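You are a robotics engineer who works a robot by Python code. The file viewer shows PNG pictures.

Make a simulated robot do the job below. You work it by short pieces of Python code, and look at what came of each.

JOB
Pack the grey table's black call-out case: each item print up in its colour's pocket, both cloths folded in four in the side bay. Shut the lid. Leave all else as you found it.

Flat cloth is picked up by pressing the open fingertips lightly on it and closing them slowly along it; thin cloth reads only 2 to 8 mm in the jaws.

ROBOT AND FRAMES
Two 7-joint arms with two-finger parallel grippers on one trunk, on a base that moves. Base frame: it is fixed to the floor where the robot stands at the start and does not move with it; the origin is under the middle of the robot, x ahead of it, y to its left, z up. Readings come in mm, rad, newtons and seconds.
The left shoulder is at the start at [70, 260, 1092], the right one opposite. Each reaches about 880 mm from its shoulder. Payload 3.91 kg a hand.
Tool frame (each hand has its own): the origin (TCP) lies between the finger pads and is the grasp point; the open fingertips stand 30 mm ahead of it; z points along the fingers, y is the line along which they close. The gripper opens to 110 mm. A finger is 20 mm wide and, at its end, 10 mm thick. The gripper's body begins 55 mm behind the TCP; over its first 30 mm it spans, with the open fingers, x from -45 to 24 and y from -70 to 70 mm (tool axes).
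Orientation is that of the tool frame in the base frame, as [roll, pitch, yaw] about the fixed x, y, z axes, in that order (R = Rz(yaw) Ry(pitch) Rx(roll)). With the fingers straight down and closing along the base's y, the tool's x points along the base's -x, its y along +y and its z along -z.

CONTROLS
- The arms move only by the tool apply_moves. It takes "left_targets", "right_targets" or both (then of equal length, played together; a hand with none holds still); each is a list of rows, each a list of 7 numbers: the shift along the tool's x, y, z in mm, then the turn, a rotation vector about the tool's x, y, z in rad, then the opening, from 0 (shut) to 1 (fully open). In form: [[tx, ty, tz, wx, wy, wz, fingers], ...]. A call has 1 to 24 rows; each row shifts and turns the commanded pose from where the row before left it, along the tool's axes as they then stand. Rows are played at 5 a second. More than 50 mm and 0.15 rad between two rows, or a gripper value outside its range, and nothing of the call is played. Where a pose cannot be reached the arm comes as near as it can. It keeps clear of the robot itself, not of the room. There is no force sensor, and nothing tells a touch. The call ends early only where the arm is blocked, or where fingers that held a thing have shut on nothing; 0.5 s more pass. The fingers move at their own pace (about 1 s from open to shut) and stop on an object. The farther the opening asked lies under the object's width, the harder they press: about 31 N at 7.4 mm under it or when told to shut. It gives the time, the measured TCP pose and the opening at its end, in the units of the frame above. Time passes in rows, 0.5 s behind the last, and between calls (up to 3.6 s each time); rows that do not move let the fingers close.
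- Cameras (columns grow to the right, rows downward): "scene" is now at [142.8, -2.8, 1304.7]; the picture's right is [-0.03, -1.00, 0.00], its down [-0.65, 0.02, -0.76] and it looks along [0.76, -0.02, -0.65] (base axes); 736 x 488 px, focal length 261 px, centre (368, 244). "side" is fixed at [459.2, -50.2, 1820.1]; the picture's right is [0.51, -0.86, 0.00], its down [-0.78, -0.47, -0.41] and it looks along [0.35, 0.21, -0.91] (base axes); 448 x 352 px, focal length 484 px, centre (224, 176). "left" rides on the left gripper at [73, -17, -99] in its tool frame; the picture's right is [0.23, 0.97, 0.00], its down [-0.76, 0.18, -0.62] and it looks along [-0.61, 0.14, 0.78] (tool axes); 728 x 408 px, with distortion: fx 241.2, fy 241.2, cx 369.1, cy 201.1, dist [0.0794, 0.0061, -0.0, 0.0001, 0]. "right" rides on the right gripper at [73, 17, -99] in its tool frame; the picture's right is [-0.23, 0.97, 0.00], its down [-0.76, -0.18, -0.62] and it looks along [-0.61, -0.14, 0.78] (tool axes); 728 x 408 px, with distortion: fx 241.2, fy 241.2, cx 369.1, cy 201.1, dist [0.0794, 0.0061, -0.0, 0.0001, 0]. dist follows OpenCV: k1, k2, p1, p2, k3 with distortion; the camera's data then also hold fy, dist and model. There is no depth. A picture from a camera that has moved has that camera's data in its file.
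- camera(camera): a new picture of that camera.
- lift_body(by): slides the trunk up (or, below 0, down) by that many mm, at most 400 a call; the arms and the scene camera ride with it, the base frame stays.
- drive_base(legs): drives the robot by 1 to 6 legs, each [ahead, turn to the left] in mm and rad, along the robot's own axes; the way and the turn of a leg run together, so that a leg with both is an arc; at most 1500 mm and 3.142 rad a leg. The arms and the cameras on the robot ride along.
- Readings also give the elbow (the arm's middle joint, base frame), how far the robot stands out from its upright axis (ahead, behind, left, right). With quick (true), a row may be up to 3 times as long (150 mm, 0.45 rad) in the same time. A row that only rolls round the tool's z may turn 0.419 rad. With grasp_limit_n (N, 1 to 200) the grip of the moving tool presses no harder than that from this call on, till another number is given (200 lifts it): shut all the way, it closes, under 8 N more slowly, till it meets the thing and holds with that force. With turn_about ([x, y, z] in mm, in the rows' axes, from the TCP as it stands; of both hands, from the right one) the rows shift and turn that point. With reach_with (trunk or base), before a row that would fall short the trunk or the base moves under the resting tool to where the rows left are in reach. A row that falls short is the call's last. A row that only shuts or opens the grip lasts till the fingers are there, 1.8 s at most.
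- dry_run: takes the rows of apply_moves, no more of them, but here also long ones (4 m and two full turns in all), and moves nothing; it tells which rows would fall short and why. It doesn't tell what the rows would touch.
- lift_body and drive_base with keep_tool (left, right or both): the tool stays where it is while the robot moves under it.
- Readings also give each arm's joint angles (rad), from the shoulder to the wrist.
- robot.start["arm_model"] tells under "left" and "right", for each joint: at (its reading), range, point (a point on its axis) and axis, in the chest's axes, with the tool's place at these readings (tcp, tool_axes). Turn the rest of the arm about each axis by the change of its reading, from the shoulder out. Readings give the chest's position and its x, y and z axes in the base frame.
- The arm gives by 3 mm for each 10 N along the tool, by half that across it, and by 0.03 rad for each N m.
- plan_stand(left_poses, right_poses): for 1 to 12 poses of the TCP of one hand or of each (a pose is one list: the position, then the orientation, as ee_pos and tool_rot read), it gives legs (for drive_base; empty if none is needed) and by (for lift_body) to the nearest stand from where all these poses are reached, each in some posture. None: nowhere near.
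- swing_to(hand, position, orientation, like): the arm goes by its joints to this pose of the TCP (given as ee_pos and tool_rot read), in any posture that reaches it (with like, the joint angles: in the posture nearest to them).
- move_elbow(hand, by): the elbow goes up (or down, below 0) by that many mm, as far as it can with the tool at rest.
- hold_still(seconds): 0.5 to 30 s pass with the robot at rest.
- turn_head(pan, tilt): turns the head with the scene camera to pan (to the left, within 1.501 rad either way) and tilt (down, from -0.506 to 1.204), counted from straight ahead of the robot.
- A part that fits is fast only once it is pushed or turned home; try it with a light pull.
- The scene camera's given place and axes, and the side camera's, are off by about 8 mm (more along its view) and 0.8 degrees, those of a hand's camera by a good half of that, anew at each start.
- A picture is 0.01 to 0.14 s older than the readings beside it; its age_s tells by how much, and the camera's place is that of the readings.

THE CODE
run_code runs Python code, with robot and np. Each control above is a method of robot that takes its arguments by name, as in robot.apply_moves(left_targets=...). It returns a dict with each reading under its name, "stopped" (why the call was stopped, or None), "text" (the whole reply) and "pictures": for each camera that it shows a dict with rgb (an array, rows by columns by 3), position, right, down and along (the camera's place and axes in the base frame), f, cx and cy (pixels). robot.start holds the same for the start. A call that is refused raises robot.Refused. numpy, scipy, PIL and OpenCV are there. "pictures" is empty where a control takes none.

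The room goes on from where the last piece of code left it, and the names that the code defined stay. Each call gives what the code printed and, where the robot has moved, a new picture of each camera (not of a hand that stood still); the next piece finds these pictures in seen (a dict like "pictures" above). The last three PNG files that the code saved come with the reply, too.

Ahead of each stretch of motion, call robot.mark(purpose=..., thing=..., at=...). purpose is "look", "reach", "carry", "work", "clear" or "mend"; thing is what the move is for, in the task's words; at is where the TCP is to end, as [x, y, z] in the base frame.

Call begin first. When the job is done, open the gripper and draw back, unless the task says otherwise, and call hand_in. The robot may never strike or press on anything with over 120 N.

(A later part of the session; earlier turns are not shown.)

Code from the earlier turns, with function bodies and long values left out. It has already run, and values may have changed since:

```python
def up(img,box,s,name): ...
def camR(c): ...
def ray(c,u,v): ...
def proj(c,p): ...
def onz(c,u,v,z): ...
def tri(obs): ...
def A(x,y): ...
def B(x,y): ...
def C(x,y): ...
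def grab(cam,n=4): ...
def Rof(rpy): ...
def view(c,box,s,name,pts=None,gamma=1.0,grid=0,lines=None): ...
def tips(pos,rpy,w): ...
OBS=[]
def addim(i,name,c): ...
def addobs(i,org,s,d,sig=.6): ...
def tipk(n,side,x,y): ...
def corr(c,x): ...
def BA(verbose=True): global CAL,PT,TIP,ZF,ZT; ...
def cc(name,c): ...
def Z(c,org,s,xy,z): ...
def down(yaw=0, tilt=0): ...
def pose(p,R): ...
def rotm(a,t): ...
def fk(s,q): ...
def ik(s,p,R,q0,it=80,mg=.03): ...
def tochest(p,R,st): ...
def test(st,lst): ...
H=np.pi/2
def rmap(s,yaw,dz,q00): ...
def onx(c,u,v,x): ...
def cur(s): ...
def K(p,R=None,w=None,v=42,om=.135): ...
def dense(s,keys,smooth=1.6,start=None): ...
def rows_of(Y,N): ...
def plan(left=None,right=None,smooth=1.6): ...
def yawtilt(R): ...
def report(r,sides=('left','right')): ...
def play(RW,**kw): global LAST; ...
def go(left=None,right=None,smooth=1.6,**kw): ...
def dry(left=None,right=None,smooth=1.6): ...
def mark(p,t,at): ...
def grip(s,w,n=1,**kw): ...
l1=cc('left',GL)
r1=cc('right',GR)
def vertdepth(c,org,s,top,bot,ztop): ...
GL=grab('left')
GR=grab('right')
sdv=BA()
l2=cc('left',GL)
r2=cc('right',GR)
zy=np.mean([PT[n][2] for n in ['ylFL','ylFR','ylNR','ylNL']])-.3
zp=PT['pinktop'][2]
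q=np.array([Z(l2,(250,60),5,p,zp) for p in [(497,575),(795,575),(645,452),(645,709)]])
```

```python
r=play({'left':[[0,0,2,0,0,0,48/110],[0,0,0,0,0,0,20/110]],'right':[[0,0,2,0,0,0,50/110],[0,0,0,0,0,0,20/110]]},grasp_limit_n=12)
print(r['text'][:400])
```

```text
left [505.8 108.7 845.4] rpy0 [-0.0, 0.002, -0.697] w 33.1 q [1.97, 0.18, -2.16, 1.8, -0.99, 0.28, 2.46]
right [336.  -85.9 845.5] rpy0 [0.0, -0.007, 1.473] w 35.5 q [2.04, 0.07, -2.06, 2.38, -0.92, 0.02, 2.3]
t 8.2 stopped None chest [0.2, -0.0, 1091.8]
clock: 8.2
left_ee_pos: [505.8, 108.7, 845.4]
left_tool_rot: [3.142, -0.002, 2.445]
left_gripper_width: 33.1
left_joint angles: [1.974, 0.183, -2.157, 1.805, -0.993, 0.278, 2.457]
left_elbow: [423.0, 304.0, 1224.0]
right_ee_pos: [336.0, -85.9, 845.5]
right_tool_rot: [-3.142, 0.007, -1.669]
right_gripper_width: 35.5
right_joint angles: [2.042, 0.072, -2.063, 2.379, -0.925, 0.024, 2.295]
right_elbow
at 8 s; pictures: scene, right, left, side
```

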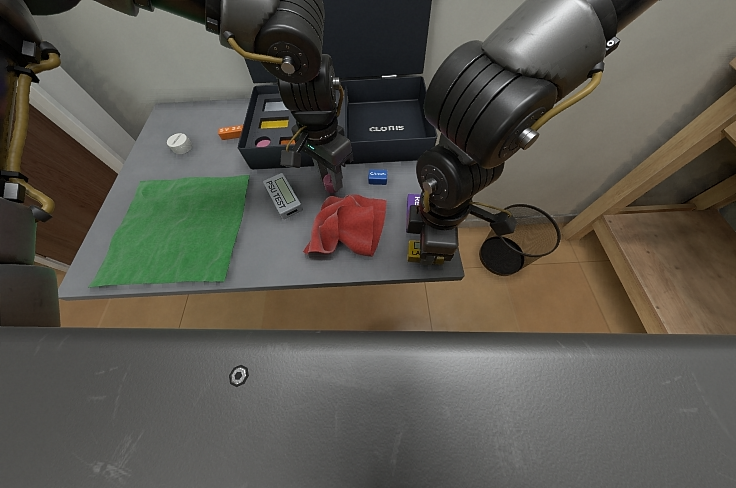

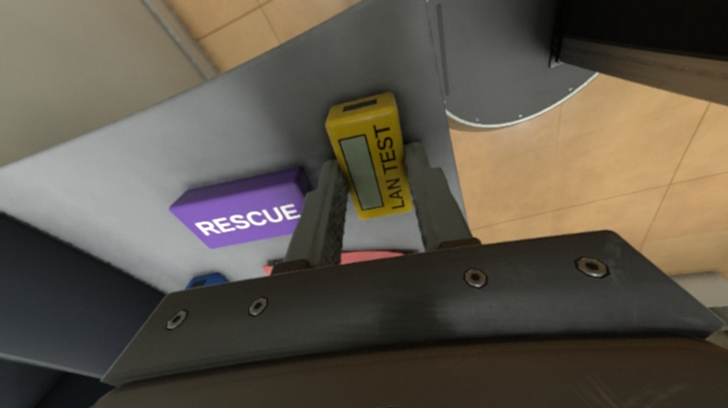

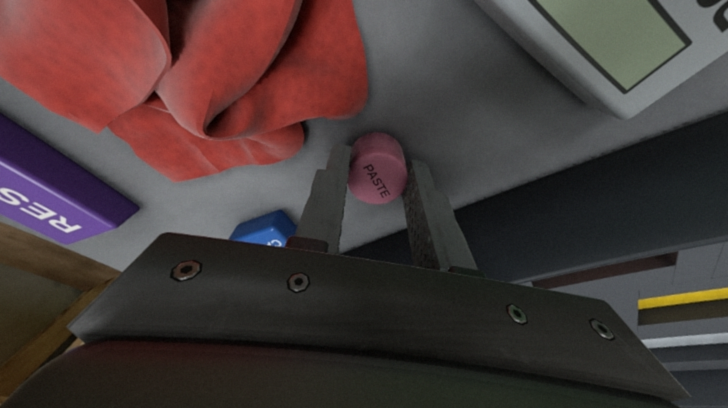

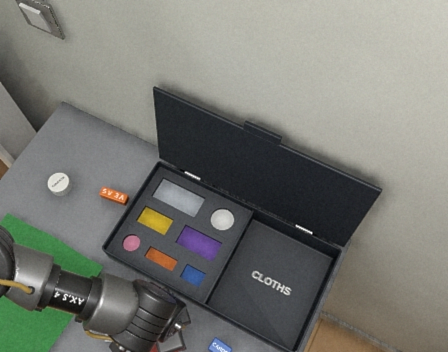

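```python
CY=np.radians(3.35)  # case yaw
def tl(yaw,back=0,side=0):
    # fingers down; wrist leaning back toward the robot (back>0) and to the left (side>0), in case axes
    Rc=rotm([0,0,1],CY)
    return Rc@rotm([0,1,0],-back)@rotm([1,0,0],-side)@Rc.T@down(yaw)
qL=np.array([1.99,0.14,-2.45,1.42,-0.81,0.52,1.24]); qR=qL.copy()
items=[('pinkP','left',[605,274,878],tl(-1.2)),('psu','left',[473,213,845],tl(-2.59)),('greyP','left',[742,245,878],tl(-H+CY,.1)),('org','left',[678,379,845],tl(-1.8)),('orgP','left',[610,200,878],tl(-H+CY)),('white','left',[637,501,845],tl(-H)),('whiteP','left',[748,137,878],tl(-H+CY,.1,.0)),
('yelP','right',[672,259,878],tl(H+CY)),('yelPh','right',[672,259,930],tl(H+CY)),('pur','right',[426,-75,845],tl(3.06)),('purh','right',[426,-75,920],tl(3.06)),('purP','right',[678,152,878],tl(H+CY)),('blue','right',[521,6,845],tl(H)),('blueP','right',[614,125,878],tl(H+CY))]
def feas(st,lst,mg=.08):
    bad=[]
    for nm,s,p,R in lst:
        pc,Rc=tochest(p,R,st); best=1e9
        for q7 in (1.4,.3):
            q0=qL.copy(); q0[6]=q7; q,e=ik(s,pc,Rc,q0,60,mg); best=min(best,e)
            if e<1: break
        if best>1: bad.append((nm,int(best)))
        elif np.linalg.norm(np.diff(fk(s,q)[2][[1,5]],axis=0))>612: bad.append((nm,'far'))
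    return bad
for x in (100,130):
  for y in (160,200,240):
    for h in (0,.06):
      for z in (1150,1250):
        print(x,y,h,z,feas((x,y,h,z),items))
```

```text
100 160 0 1150 [('whiteP', 1), ('yelP', 14), ('yelPh', 14), ('pur', 18), ('purh', 32)]
100 160 0 1250 [('whiteP', 8), ('yelP', 20), ('yelPh', 16), ('purh', 10)]
100 160 0.06 1150 [('whiteP', 31), ('pur', 29), ('purh', 44)]
100 160 0.06 1250 [('greyP', 'far'), ('whiteP', 28), ('yelP', 5), ('yelPh', 1), ('purh', 20)]
100 200 0 1150 [('whiteP', 33), ('pur', 19), ('purh', 34)]
100 200 0 1250 [('greyP', 'far'), ('whiteP', 30), ('yelP', 1), ('purh', 10)]
100 200 0.06 1150 [('greyP', 'far'), ('whiteP', 63), ('pur', 29), ('purh', 45)]
100 200 0.06 1250 [('greyP', 'far'), ('whiteP', 62), ('purh', 21)]
100 240 0 1150 [('greyP', 'far'), ('whiteP', 54), ('pur', 15), ('purh', 30)]
100 240 0 1250 [('greyP', 'far'), ('whiteP', 53), ('purh', 7)]
100 240 0.06 1150 [('greyP', 2), ('whiteP', 85), ('pur', 25), ('purh', 41)]
100 240 0.06 1250 [('greyP', 9), ('whiteP', 98), ('purh', 17)]
130 160 0 1150 [('yelP', 5), ('yelPh', 5), ('pur', 38), ('purh', 54)]
130 160 0 1250 [('whiteP', 'far'), ('yelP', 9), ('yelPh', 6), ('purh', 29)]
130 160 0.06 1150 [('whiteP', 3), ('pur', 49), ('purh', 65)]
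130 160 0.06 1250 [('whiteP', 9), ('pur', 4), ('purh', 40)]
130 200 0 1150 [('whiteP', 6), ('pur', 39), ('purh', 55)]
130 200 0 1250 [('whiteP', 12), ('purh', 30)]
130 200 0.06 1150 [('whiteP', 21), ('pur', 49), ('purh', 66)]
130 200 0.06 1250 [('whiteP', 25), ('pur', 4), ('purh', 40)]
130 240 0 1150 [('whiteP', 25), ('pur', 35), ('purh', 51)]
130 240 0 1250 [('whiteP', 39), ('purh', 27)]
130 240 0.06 1150 [('whiteP', 40), ('pur', 45), ('purh', 62)]
130 240 0.06 1250 [('greyP', 'far'), ('whiteP', 44), ('purh', 36)]
at 8 s; pictures: none, as the robot has not moved
```

```python
def ty(yaw,a): return down(yaw)@rotm([0,1,0],a)   # lean about the closing axis
print((ty(3.06,.25)@[0,0,-1]).round(2),(ty(-H,.25)@[0,0,-1]).round(2))
for a in (-.25,):
  items2=[i for i in items if i[0] not in('pur','purh','purP','whiteP','white')]+[('pur','right',[426,-75,845],ty(3.06,a)),('purh','right',[426,-75,920],ty(3.06,a)),('purP','right',[678,152,878],ty(H+CY,a)),('white','left',[637,501,845],ty(-1.3,-.3)),('whiteP','left',[748,137,878],ty(-.7,-.3)),('whitePh','left',[740,137,920],ty(-.7,-.3))]
  for st in [(105,205,.03,1200),(105,205,.03,1230),(115,205,.03,1230),(105,215,0.03,1200),(95,205,0.03,1200)]: print(st,feas(st,items2))
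```

```text
[-0.2  0.   1. ] [ 0.  -0.2  1. ]
(105, 205, 0.03, 1200) [('greyP', 'far'), ('whiteP', 'far'), ('whitePh', 'far')]
(105, 205, 0.03, 1230) [('greyP', 'far'), ('whiteP', 'far'), ('whitePh', 'far')]
(115, 205, 0.03, 1230) [('greyP', 'far'), ('whiteP', 'far')]
(105, 215, 0.03, 1200) [('greyP', 'far'), ('whiteP', 'far'), ('whitePh', 'far')]
(95, 205, 0.03, 1200) [('greyP', 'far'), ('whiteP', 'far'), ('whitePh', 'far')]
at 8 s; pictures: none, as the robot has not moved
```

```python
GRASP={'yellow':cur('right'),'pink':cur('left')}
HL0=grab('left',3); HR0=grab('right',3)
mark("carry","pink tin and yellow LAN tester",[506,109,945])
r=robot.lift_body(by=100); LAST=r; report(r)
HL=grab('left',3); HR=grab('right',3)
print('slip',np.abs(HL['rgb'][140:200,355:400].astype(float)-HL0['rgb'][140:200,355:400]).mean(),np.abs(HR['rgb'][120:210,350:400].astype(float)-HR0['rgb'][120:210,350:400]).mean(), r['stands out'])
```

```text
left [506.5 108.2 945. ] rpy0 [-0.0, 0.004, -0.697] w 33.1 q [1.98, 0.18, -2.17, 1.8, -0.98, 0.28, 2.46]
right [336.5 -86.  944.9] rpy0 [0.0, -0.007, 1.475] w 35.5 q [2.05, 0.07, -2.07, 2.38, -0.91, 0.02, 2.29]
t 10.0 stopped None chest [0.7, 0.0, 1191.6]
slip 8.579506172839507 4.43637037037037 [560.0, 280.0, 370.0, 340.0]
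at 10 s; pictures: scene, right, left, side
```

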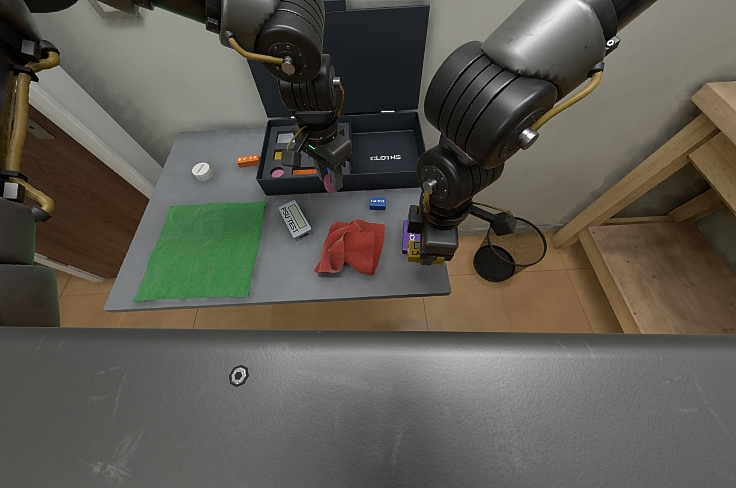

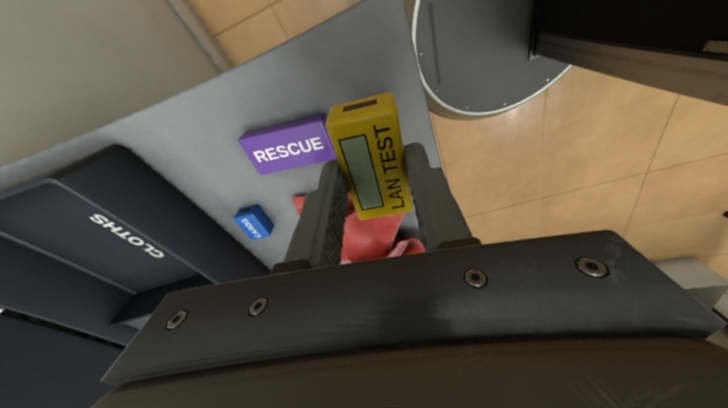

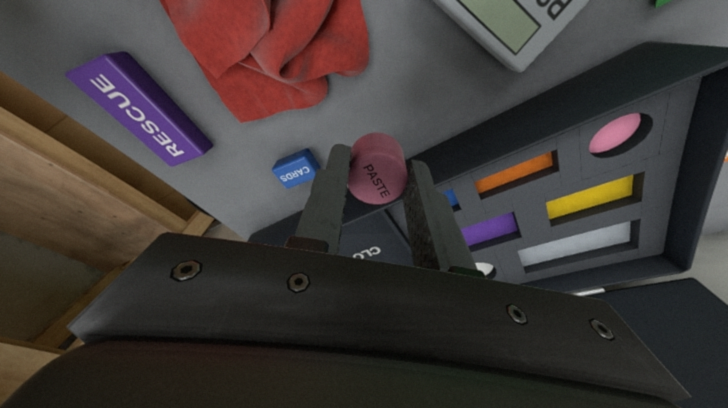

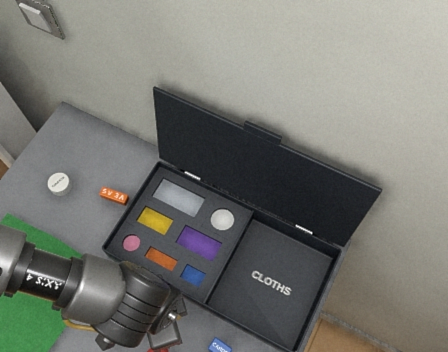

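```python
addim('left3','left',HL); addim('right3','right',HR)
mark("carry","pink tin and yellow LAN tester",[618,328,945])
r=robot.drive_base(legs=[[0,1.06],[235,0],[0,-1.03]]); LAST=r; report(r); print(r['robot x, y, heading'],r['chest axes'])
r=robot.turn_head(pan=0.0,tilt=0.87); LAST=r
GS=grab('scene');GL=grab('left');GR=grab('right')
fp=np.array([PT[n] for n in PT if n[:2] in('f_','t_') or n[0] in 'hc'])
view(GL,(0,0,728,408),2,'a.png',proj(cc('left',GL),fp),.8,20)
view(GS,(100,100,600,440),3,'b.png',proj(cc('scene',GS),fp),.8,20)
```

```text
left [623.  325.9 945.1] rpy0 [0.002, -0.002, -0.667] w 33.1 q [1.98, 0.18, -2.16, 1.81, -0.98, 0.27, 2.46]
right [458.6 127.3 945.1] rpy0 [-0.0, -0.005, 1.503] w 35.5 q [2.05, 0.07, -2.07, 2.38, -0.92, 0.03, 2.29]
t 17.1 stopped None chest [120.4, 203.1, 1191.6]
[122.4, 199.4, 0.028] [[0.9996, 0.0294, -0.0003], [-0.0294, 0.9996, -0.0006], [0.0003, 0.0006, 1.0]]
at 18 s; pictures: scene, right, left, side, a.png, b.png
```

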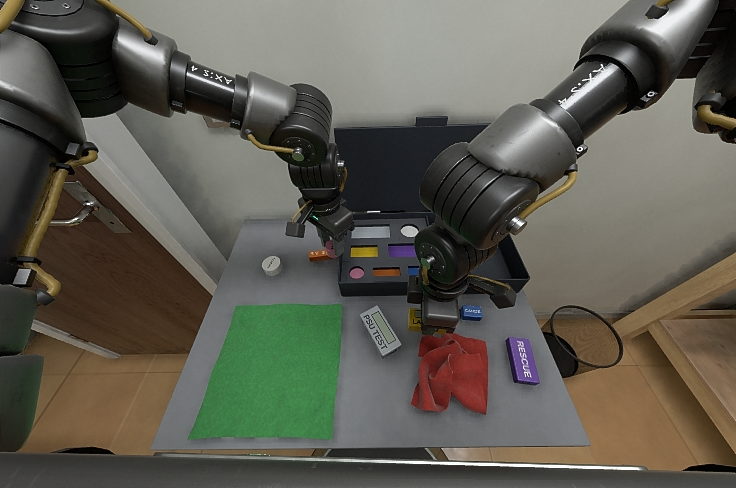

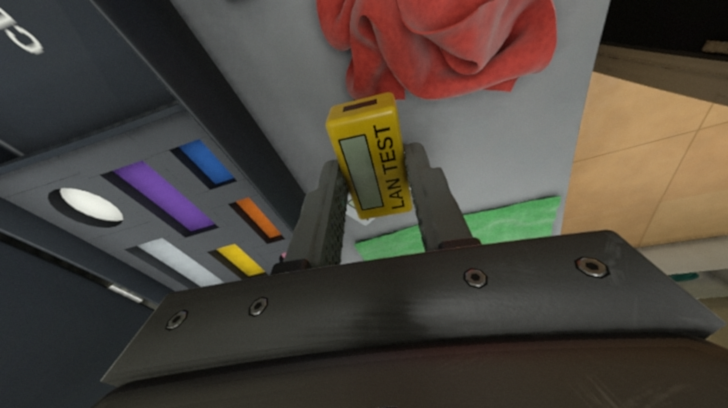

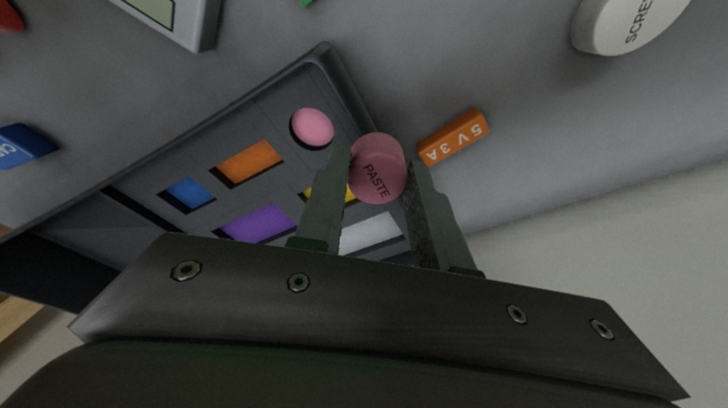

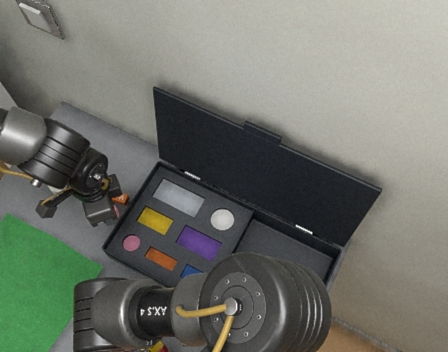

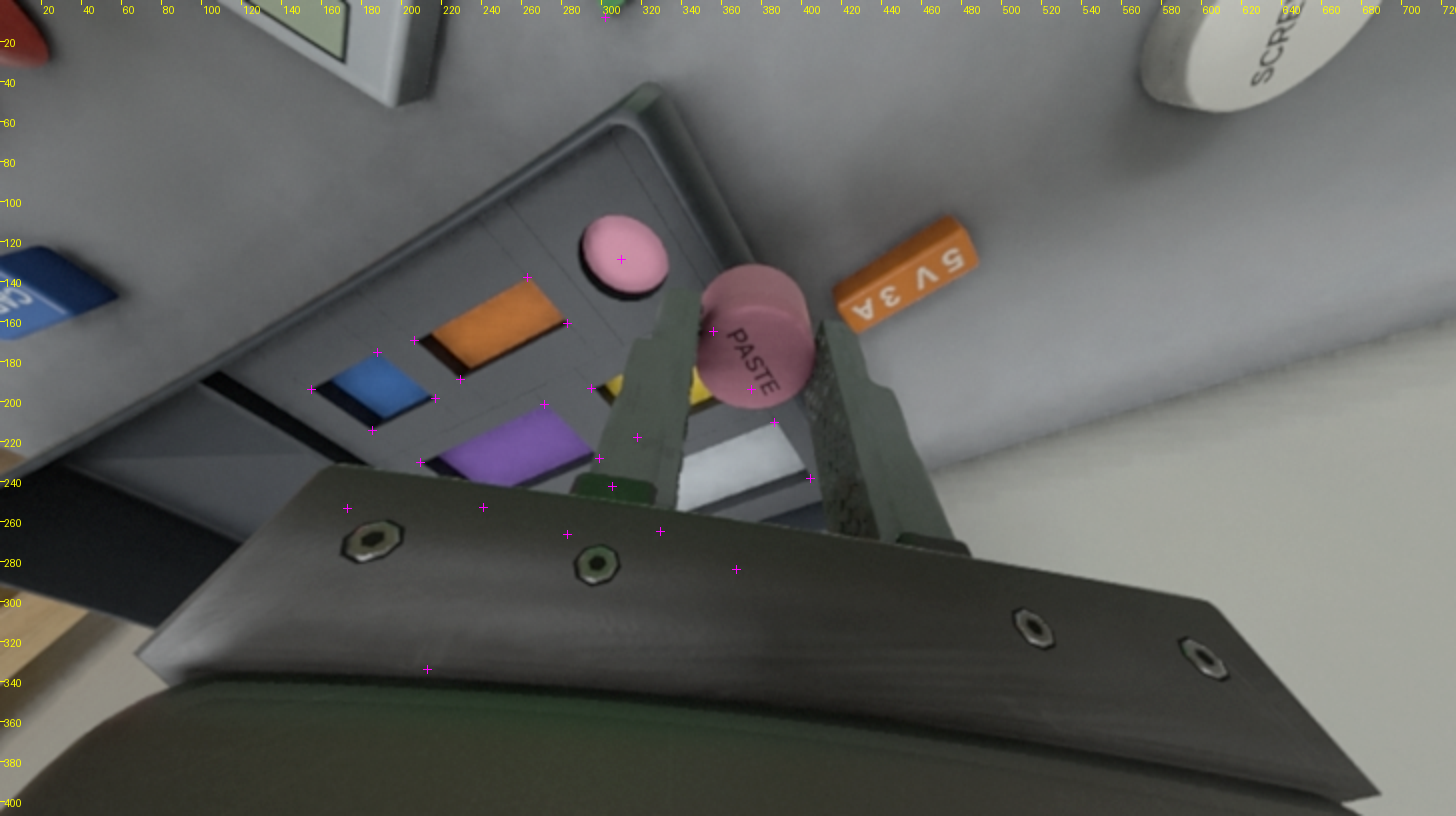

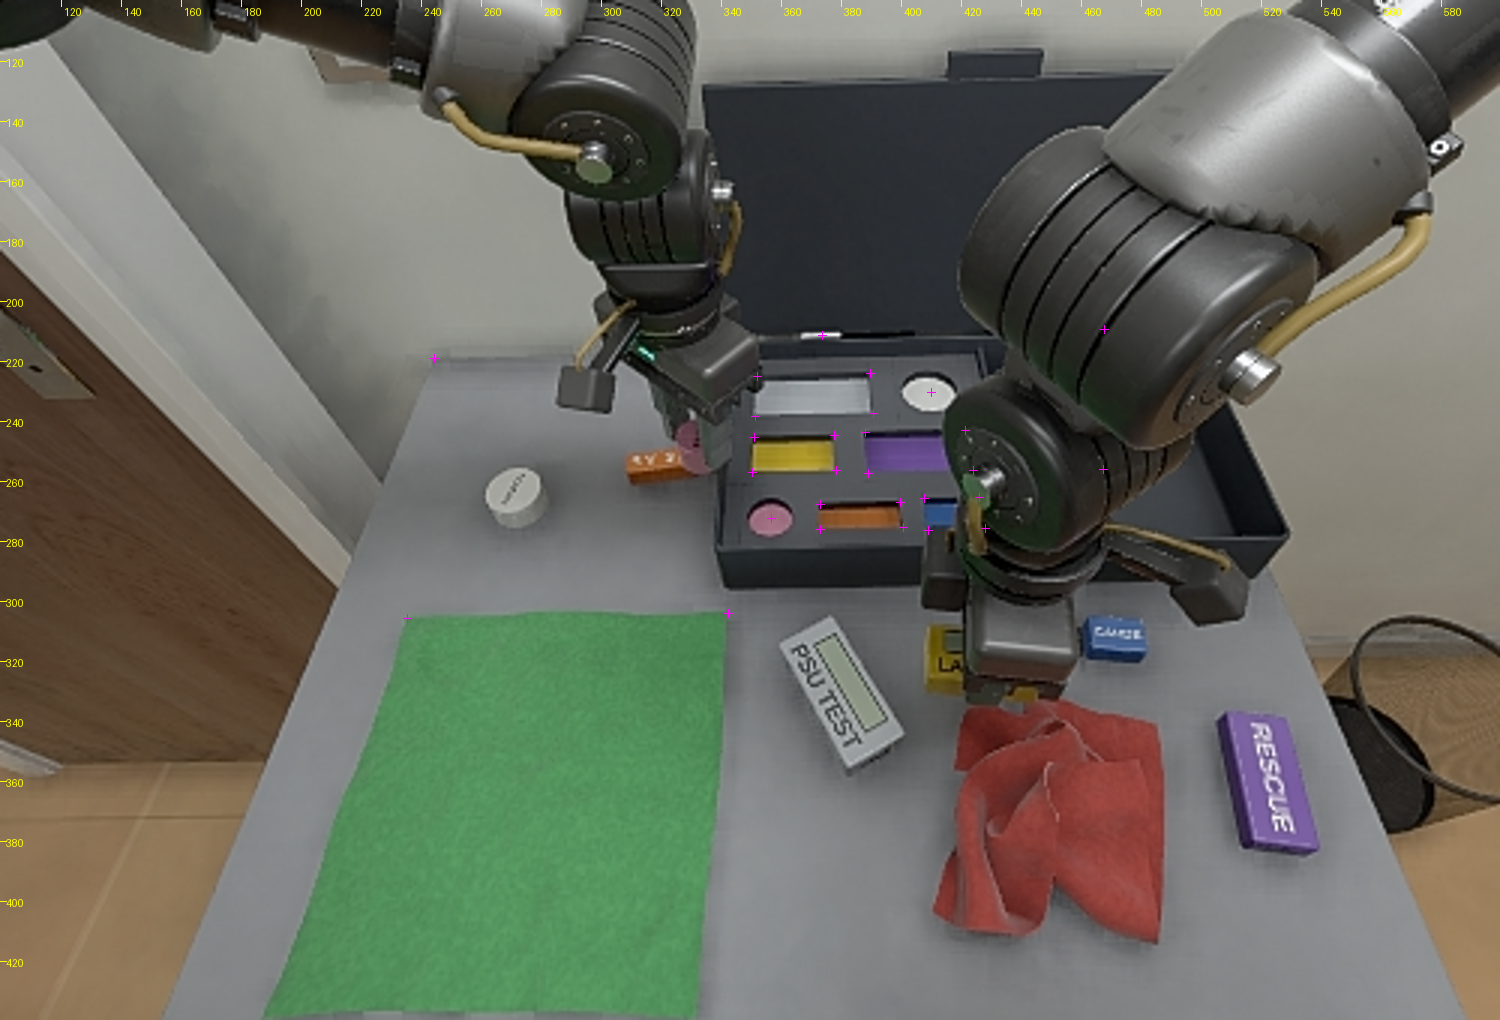

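```python
addim('left4','left',GL); addim('right4','right',GR); addim('scene2','scene',GS)
view(GL,(145,95,415,260),5,'a.png',None,.6,10)
view(GR,(30,125,300,310),5,'b.png',None,.6,10)
view(HL,(430,95,690,300),5,'c.png',None,.6,10)
```

```text
at 18 s; pictures: a.png, b.png, c.png
```

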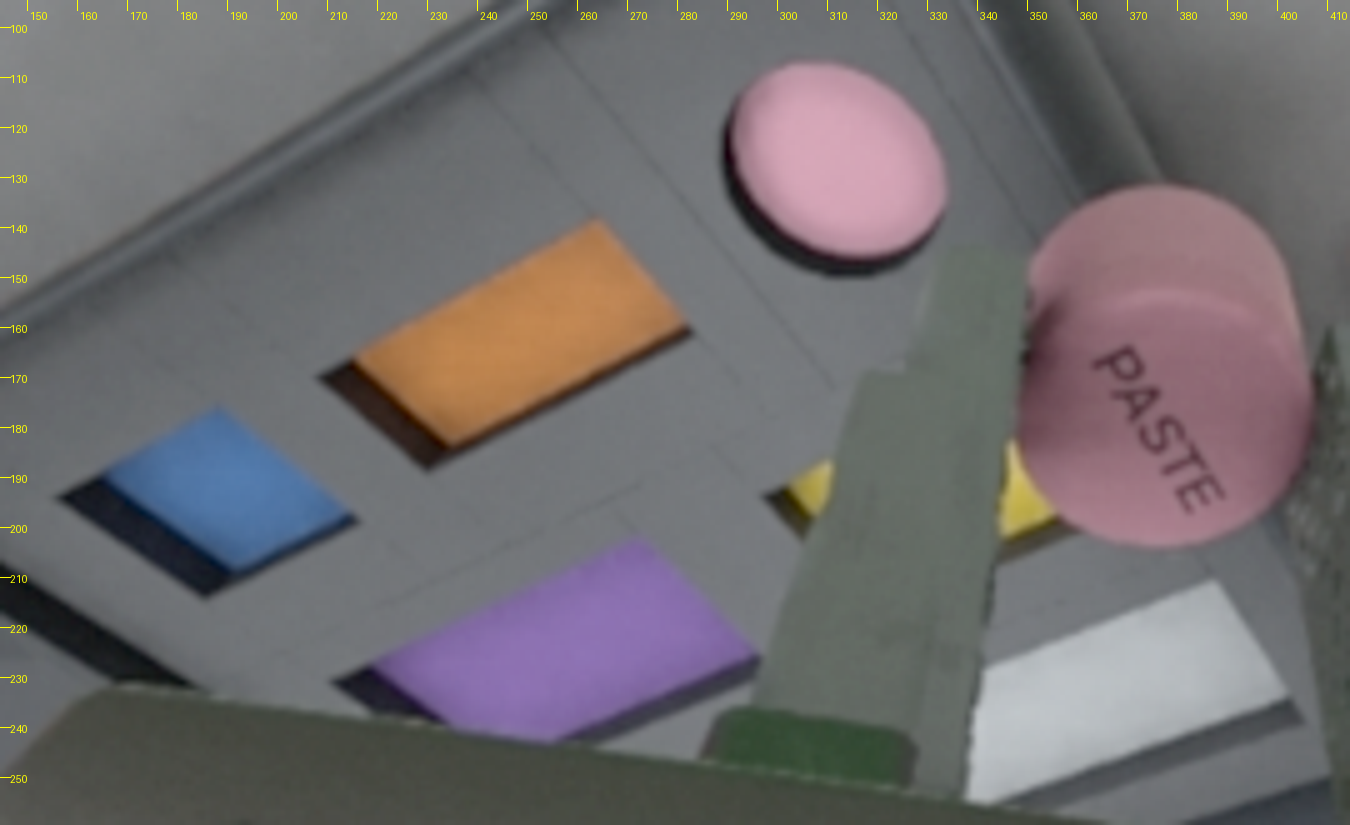

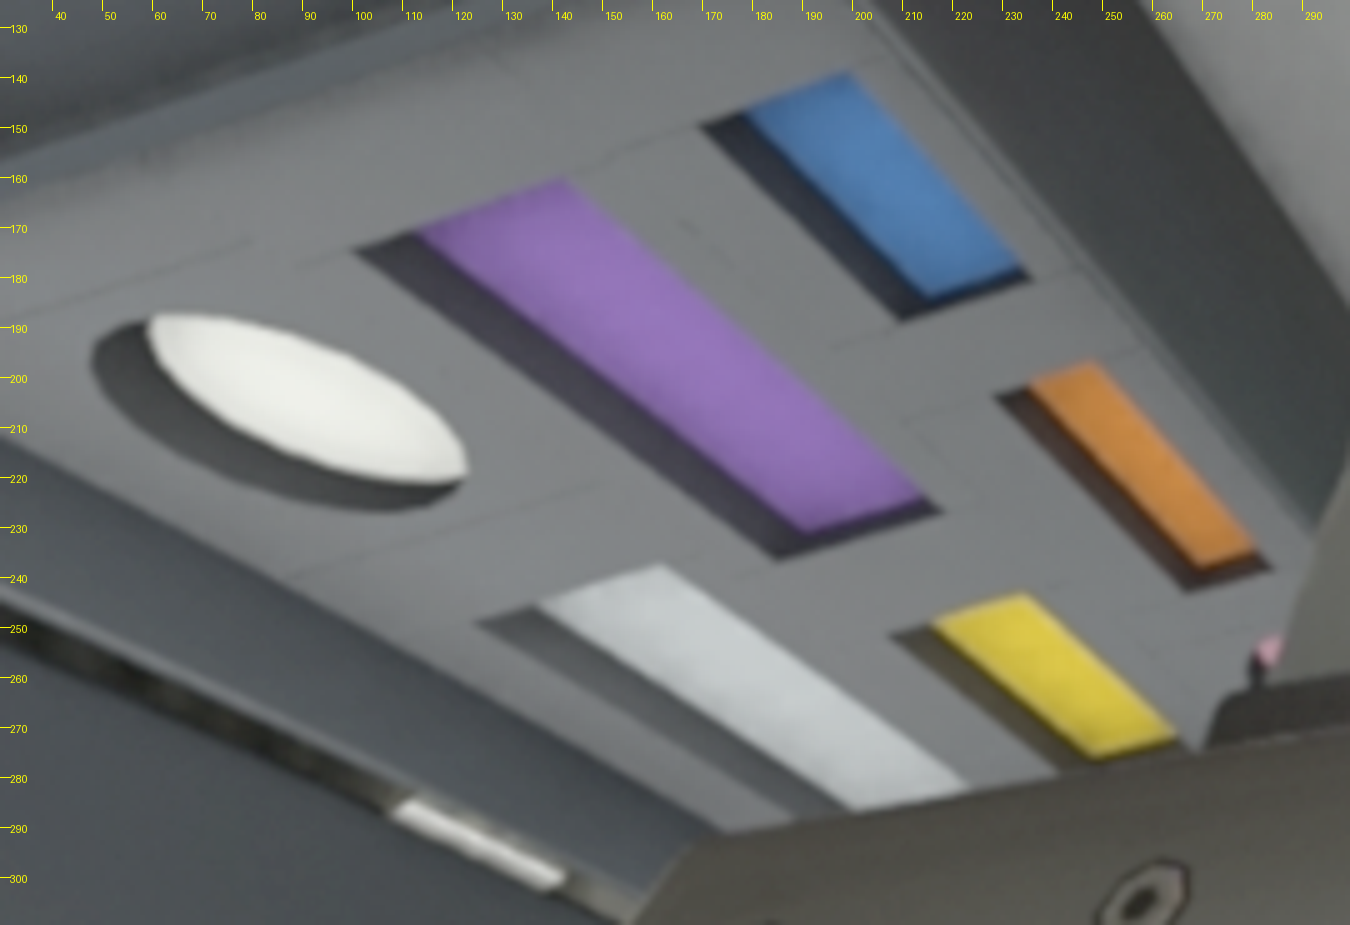

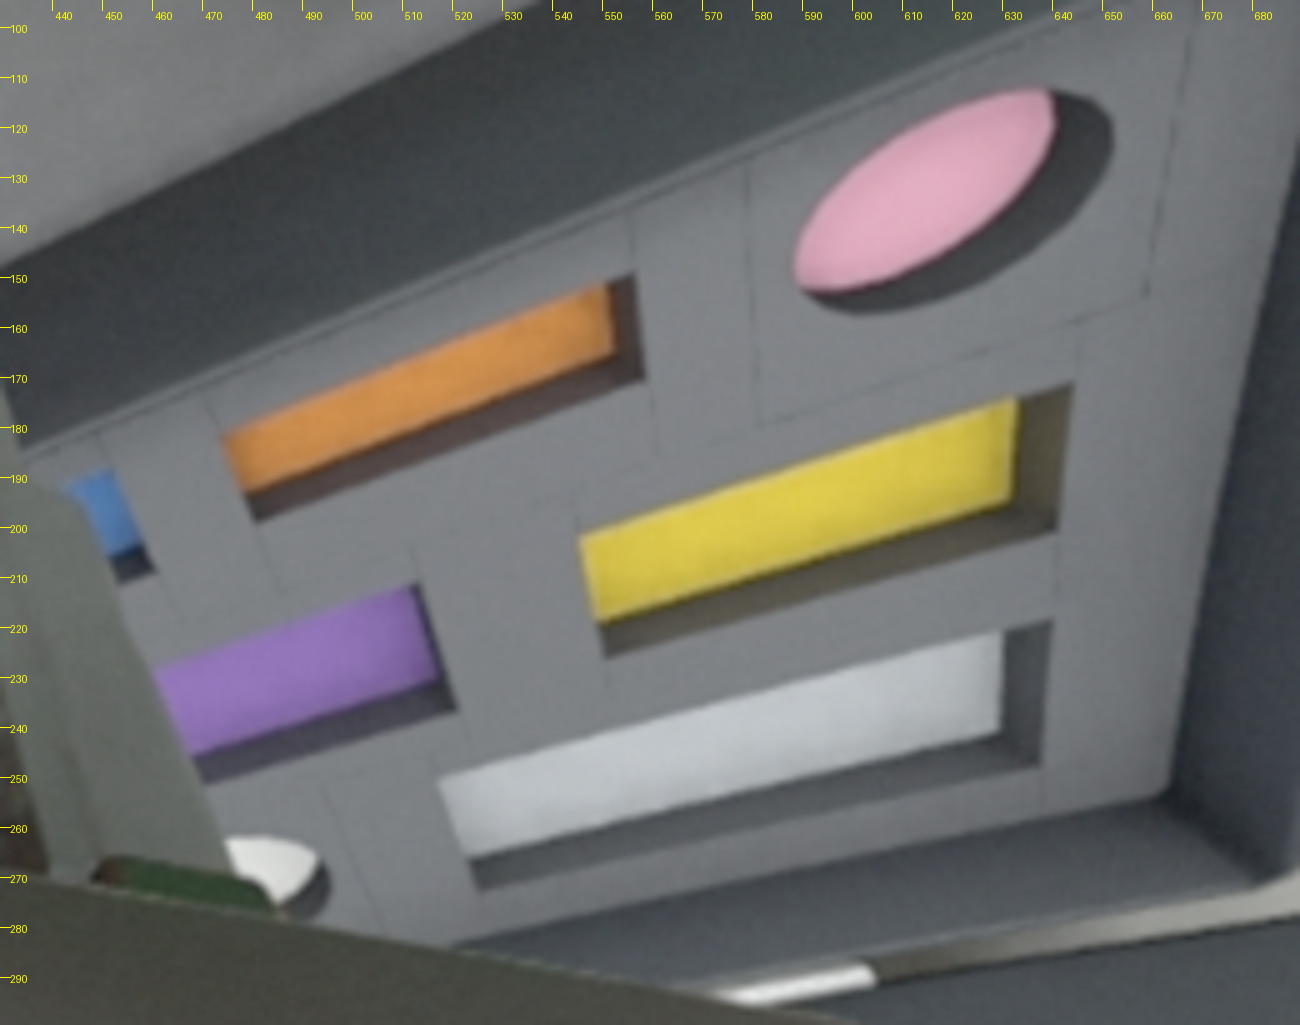

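```python
addobs('left4',(145,95),5,dict(f_bNR=(54,497),f_bNL=(217,404),f_bFL=(362,521),f_bFR=(205,600),f_oNR=(316,378),f_oNL=(598,216),f_oFL=(696,332),f_oFR=(428,472),f_pNR=(328,684),f_pNL=(636,535),f_yNR=(760,496),f_gNL=(1214,579),f_gFL=(1307,722)),.4)
addobs('right4',(30,125),5,dict(f_bNR=(849,69),f_bFR=(695,125),f_bFL=(901,324),f_bNL=(1035,280),f_pNR=(562,176),f_pFR=(350,251),f_pFL=(777,563),f_pNL=(947,513),f_oNR=(1092,360),f_oFR=(990,396),f_oFL=(1186,594),f_oNL=(1276,570),f_yNR=(1026,593),f_yFR=(885,636),f_gNR=(663,563),f_gFR=(472,622)),.4)
addobs('left3',(430,95),5,dict(f_oNR=(219,437),f_oNL=(635,270),f_oFL=(646,380),f_oFR=(255,524),f_yNR=(579,536),f_yNL=(1075,380),f_yFL=(1058,531),f_yFR=(604,660),f_pNL=(419,580),f_pFL=(458,711),f_gNR=(438,780),f_gNL=(1054,618),f_gFL=(1040,766),f_gFR=(478,892),f_bNL=(111,467),f_bFL=(157,573)),.4)
OBS[:]=[o for o in OBS if o[1]!='Rb']
sdv=BA()
def circ(q):
    q=np.array(q)[:,:2]; s=np.linalg.lstsq(np.c_[2*q,np.ones(len(q))],(q**2).sum(1),rcond=None)[0]; r=np.sqrt(s[2]+s[:2]@s[:2]); return s[:2],round(2*r,1),np.abs(np.linalg.norm(q-s[:2],axis=1)-r).max().round(2)
POCK={}
def pockets():
  for n,ks in dict(grey='g',yellow='y',purple='p',orange='o',blue='b').items():
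    q=[PT['f_'+ks+c] for c in ('NL','NR','FR','FL')]
    L=(q[0]-q[1]+q[3]-q[2])/2; W=(q[3]-q[0]+q[2]-q[1])/2; POCK[n]=np.mean(q,0)
    print(n,np.mean(q,0),np.linalg.norm(L).round(1),np.linalg.norm(W).round(1),np.degrees(np.arctan2(-L[0],L[1])).round(2),np.degrees(np.arctan2(W[1],W[0])).round(1))
pockets()
l4=cc('left',GL); r4=cc('right',GR); l3=cc('left',HL)
print('pink',circ([Z(l4,(145,95),5,p,ZF) for p in [(722,150),(815,61),(948,190),(850,278),(762,240),(900,92),(755,84)]]),circ([Z(l3,(430,95),5,p,ZF) for p in [(792,265),(865,315),(1114,140),(1030,88),(1000,268),(900,130)]]),PT['f_k'])
print('white',circ([Z(r4,(30,125),5,p,ZF) for p in [(90,362),(190,313),(469,467),(385,513),(200,464),(350,356)]]),PT['f_w'])
print(PT['pinktop'],[PT[n] for n in ['ylFL','ylFR','ylNR','ylNL']])
```

```text
scene0 rms 0.33 [('t_BL', [-2.0, 0.1])]
side0 rms 0.29 [('t_BL', [-1.5, -0.6])]
left0 rms 0.45 [('t_BL', [-1.2, -0.0]), ('Lnp', [-1.6, -1.0]), ('Lfp', [-1.7, -0.2])]
right0 rms 0.82 [('Rnm', [-3.0, -0.1]), ('Rfm', [-1.8, 1.6])]
left1 rms 0.17 []
right1 rms 0.2 []
left2 rms 0.09 []
right2 rms 0.13 []
left3 rms 0.15 []
left4 rms 0.24 []
right4 rms 0.26 []
scene [-5.9  7.3  6.2] [0.41, 2.07, -0.05] +- [1.6 2.1 1.4] [0.16, 0.14, 0.08]
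side [ 2.   3.6 -6.8] [-0.47, 0.55, 0.26] +- [4.4 5.2 2.9] [0.29, 0.24, 0.12]
left [-3.9 -0.1  3.6] [0.24, 0.18, 0.47] +- [0.5 1.2 1.5] [0.07, 0.06, 0.03]
right [-3.2 -0.9  3.6] [0.2, -0.1, 0.18] +- [0.5 1.2 1.5] [0.12, 0.08, 0.05]
ZF 845.8195652089805 ZT 808.6868108802379 tip [ 1.3 -1.3] [1.9 2.8 0.4 1.8]
grey [744.  245.8 845.8] 107.8 50.4 3.24 3.4
yellow [673.5 259.8 845.8] 71.0 38.5 3.44 3.5
purple [679.7 152.2 845.9] 88.0 44.6 3.59 3.6
orange [611.1 201.  845.8] 66.8 24.5 3.57 3.5
blue [615.4 125.4 845.9] 44.3 30.7 3.7 3.4
pink (array([606.9, 274.7]), np.float64(36.8), np.float64(0.24)) (array([605.9, 273.3]), np.float64(37.1), np.float64(0.32)) [605.9 274.1 845.8]
white (array([749.6, 137.2]), np.float64(50.9), np.float64(0.18)) [749.1 137.4 845.8]
[505.9 108.8 828.3] [array([351.3, -62. , 826.3]), array([ 346.9, -111.1,  827.8]), array([ 333. , -109.9,  827.2]), array([337.2, -61.2, 826.3])]
at 18 s; pictures: none, as the robot has not moved
```

```python
CY=np.radians(3.5)
mark("carry","pink tin",[606.5,274.4,878])
go(left=[K([606.5,274.4,930],down(-.85),v=30),K([606.5,274.4,891],v=20)],smooth=1.2)
GL=grab('left'); c=cc('left',GL)
th=np.linspace(0,2*np.pi,40); ring=lambda p,d:np.array(p)+np.c_[np.cos(th),np.sin(th),0*th]*d/2
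p,R=cur('left')
view(GL,(300,80,460,220),7,'a.png',None,.6,10,[proj(c,ring([606.5,274.4,ZF],37)),proj(c,ring(p-[0,0,42.4],33.5)),proj(c,ring(p-[0,0,17],33.5))])
```

```text
left [606.7 274.7 890.7] rpy0 [0.002, 0.002, -0.847] w 33.1 q [1.87, 0.04, -2.18, 1.76, -0.94, 0.19, 2.38]
t 19.6 stopped None chest [120.5, 202.2, 1191.2]
at 20 s; pictures: scene, left, side, a.png
```

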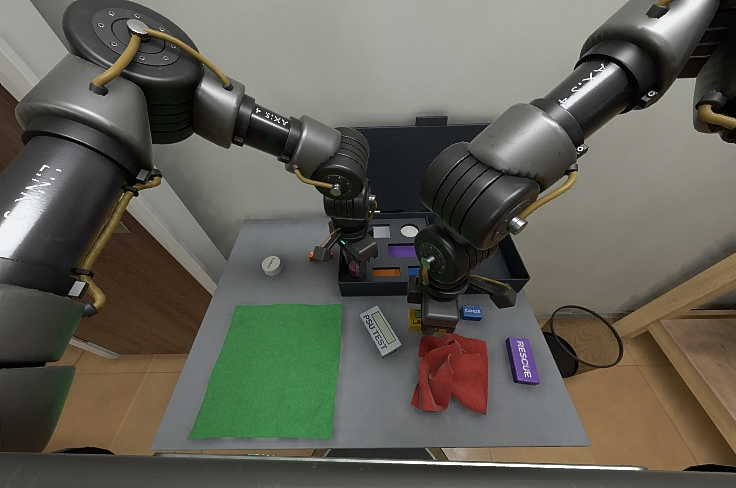

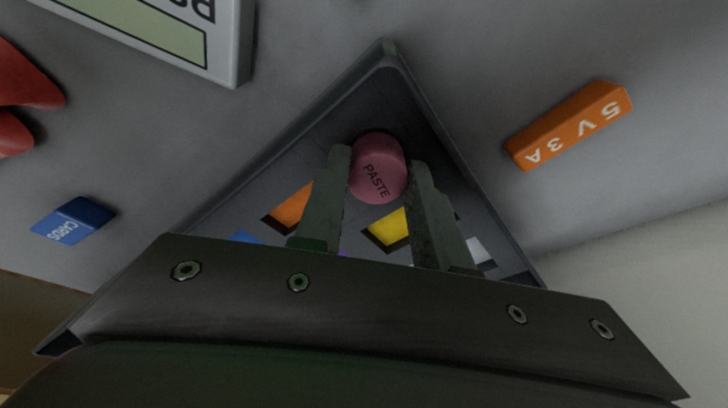

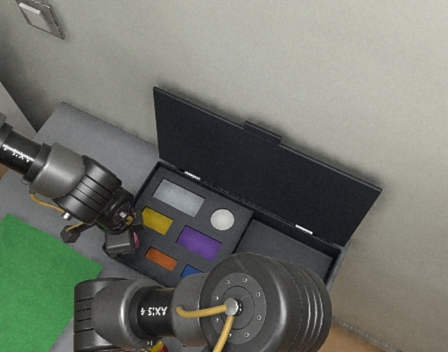

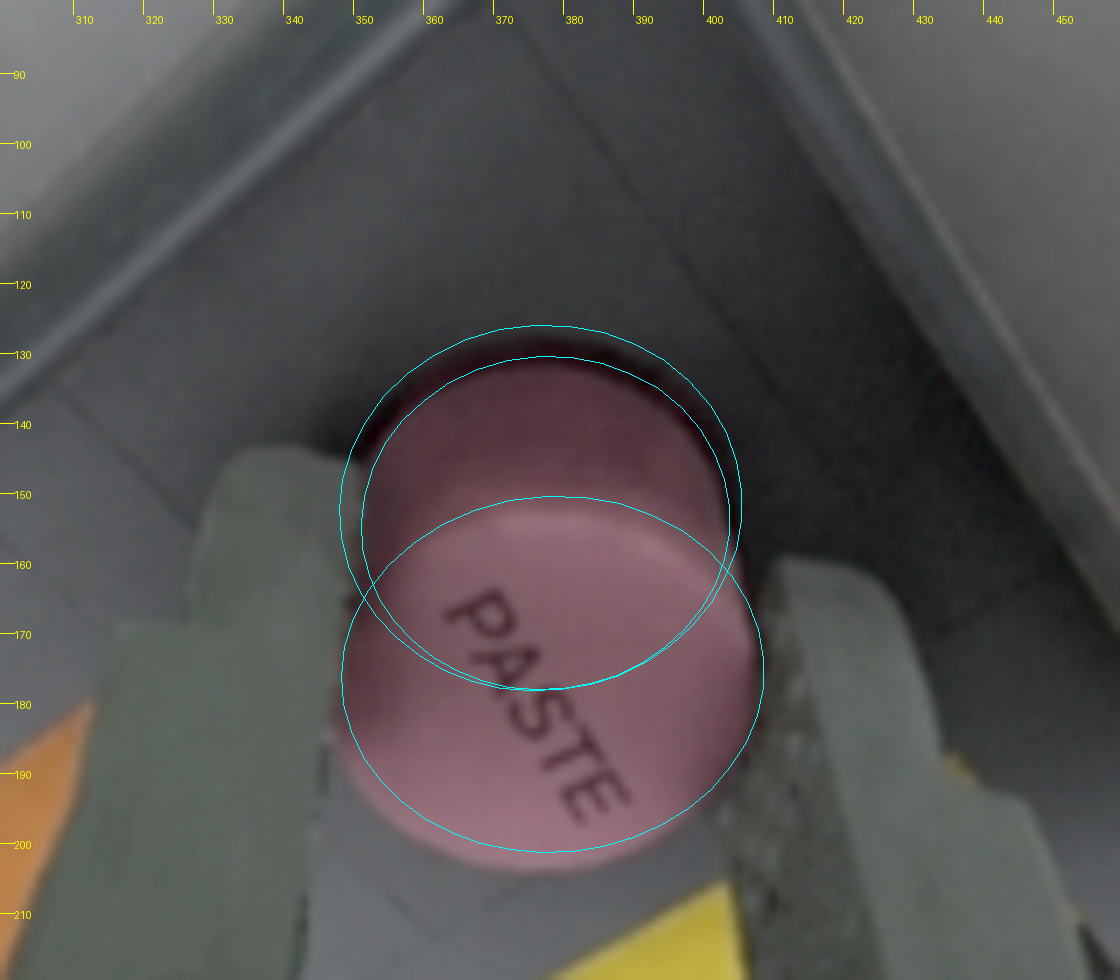

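```python
go(left=[K([606.5,274.5,878.3],v=7)],smooth=1.0)
GLa=grab('left',3)
mark("clear","pink tin",[606.5,274.5,925])
grip('left',41)
go(left=[K([606.5,274.5,925],v=30)],smooth=1.0)
GL=grab('left'); c=cc('left',GL)
view(GLa,(300,80,460,220),5,'a.png',None,.6,10)
view(GL,(300,60,460,220),6,'b.png',None,.6,10,[proj(c,ring([606.5,274.4,ZF],37)),proj(c,ring([606.5,274.4,ZF+16],33.5))])
GS=grab('scene'); c=cc('scene',GS)
view(GS,(245,230,345,290),10,'c.png',None,.8,10)
```

```text
left [605.8 274.1 878.4] rpy0 [0.002, 0.0, -0.845] w 33.1 q [1.84, 0.04, -2.19, 1.74, -0.93, 0.17, 2.37]
t 20.5 stopped None chest [120.3, 202.5, 1191.2]
left [606.4 274.2 878.3] rpy0 [0.002, 0.002, -0.845] w 41.2 q [1.84, 0.04, -2.19, 1.74, -0.93, 0.17, 2.37]
t 21.3 stopped None chest [120.4, 202.4, 1191.2]
left [606.4 275.  925.4] rpy0 [0.002, 0.002, -0.845] w 41.2 q [1.94, 0.06, -2.15, 1.78, -0.96, 0.25, 2.39]
t 22.4 stopped None chest [120.4, 202.3, 1191.0]
at 22 s; pictures: scene, left, side, a.png, b.png, c.png
```

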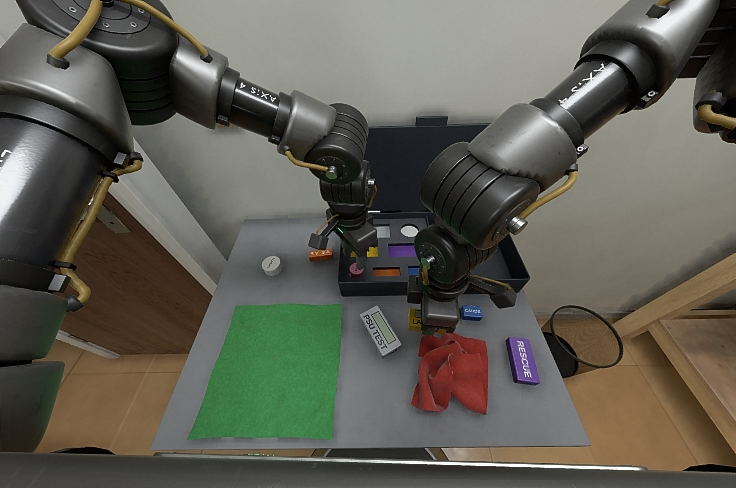

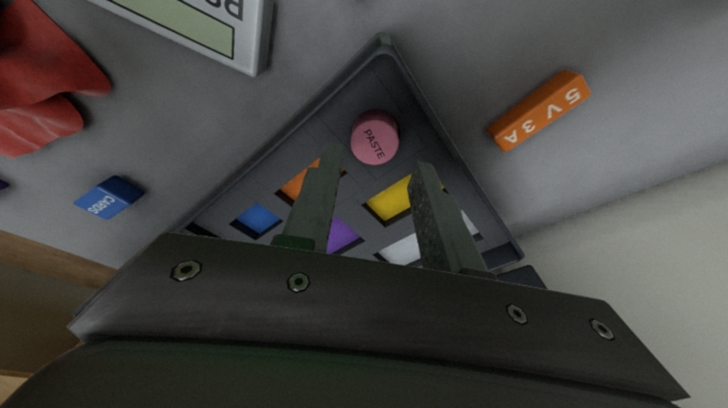

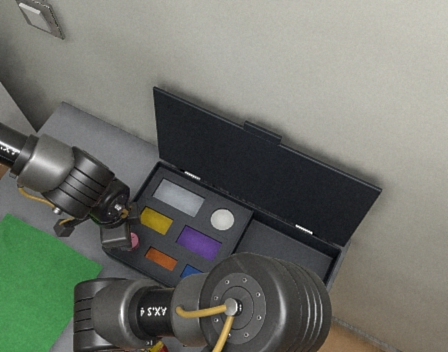

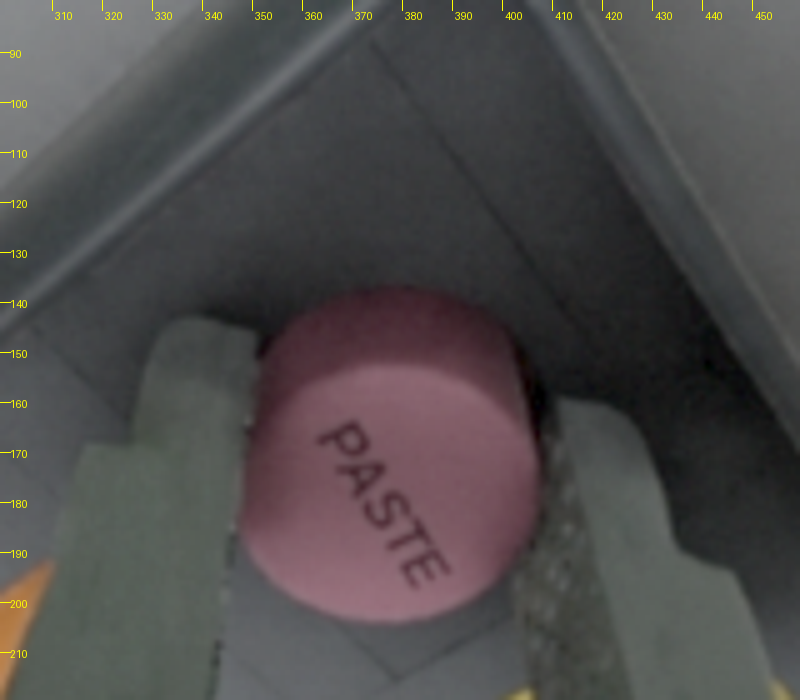

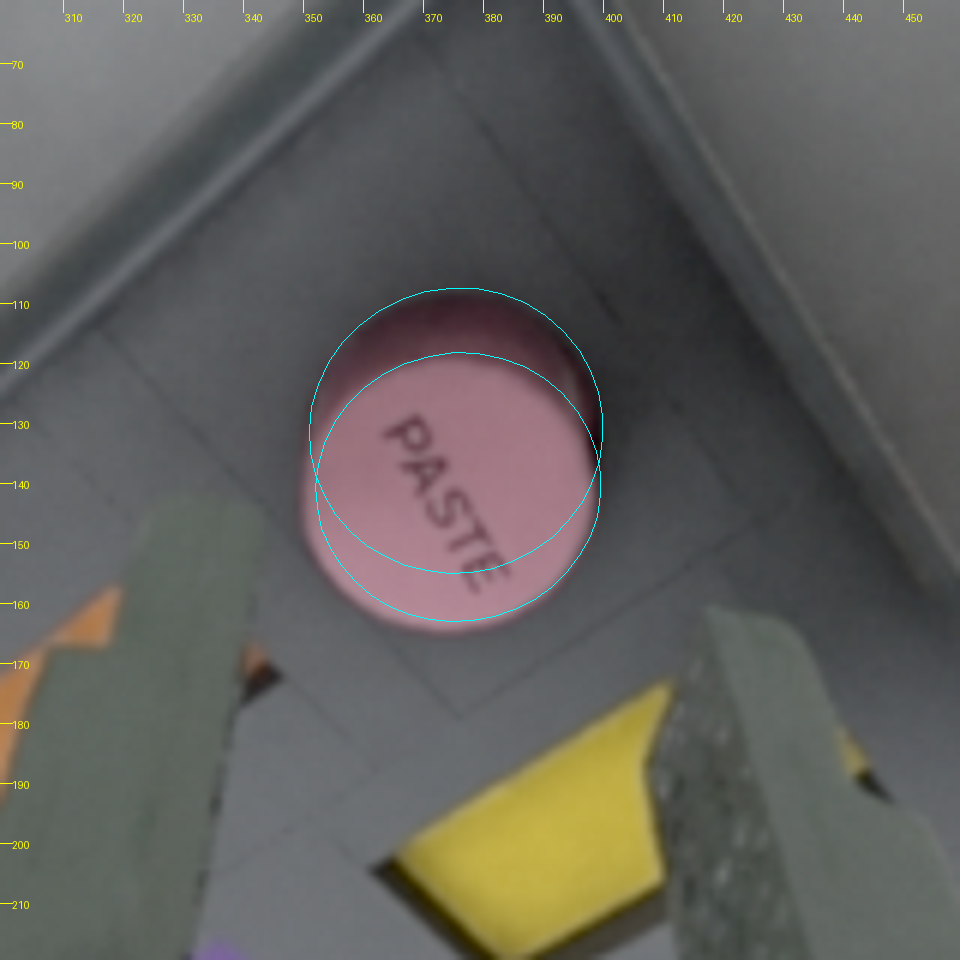

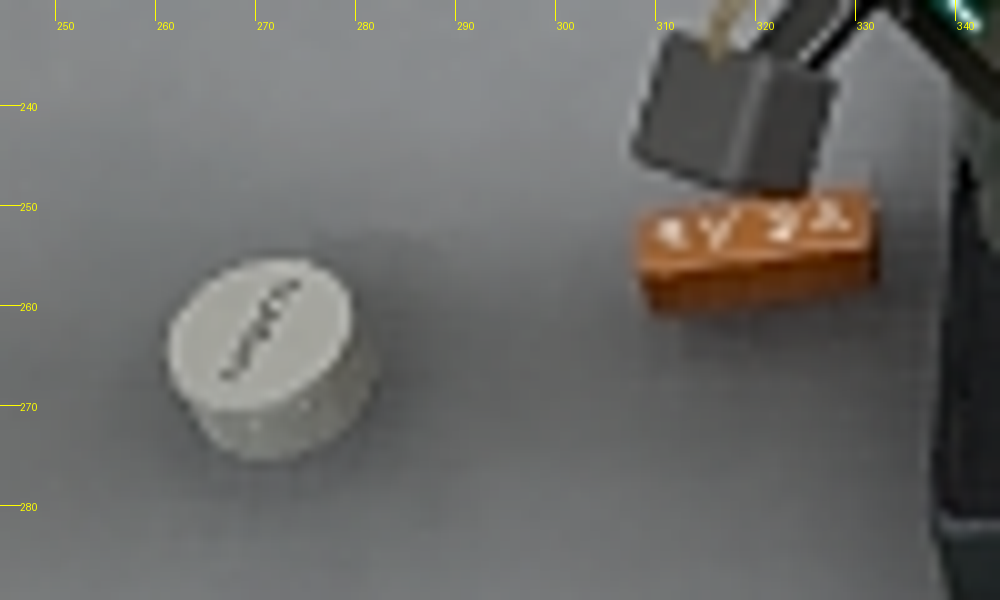

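```python
def tipat(p,R): return np.array(p,float)-R[:,2]*30
Rw=ty(-.8,-.3); Rw2=ty(-.45,-.3); pw=np.array([638.5,502.5,819.])
dry(left=[K(tipat(pw+[0,0,60],Rw),Rw,72),K(tipat(pw,Rw)),K(tipat(pw+[0,0,100],Rw)),K(tipat([749.5,137.2,915],Rw2),Rw2),K(tipat([749.5,137.2,852],Rw2))])
Ry=down(H+CY-0.007)
dry(right=[K([673.5,259.8,935],Ry),K([673.5,259.8,878])])
```

```text
dry 22 every row is in reach
dry 9 right hand would fall short: row 5, 6, 7, 8, 9 (row 5: the arm would meet the other arm; short by 42.0 mm and 0.017 rad; the last pose is in reach with the trunk moved by 200.0 mm; with reach_with the robot looks for a place from which the rows are in reach)
at 22 s; pictures: scene, side
```

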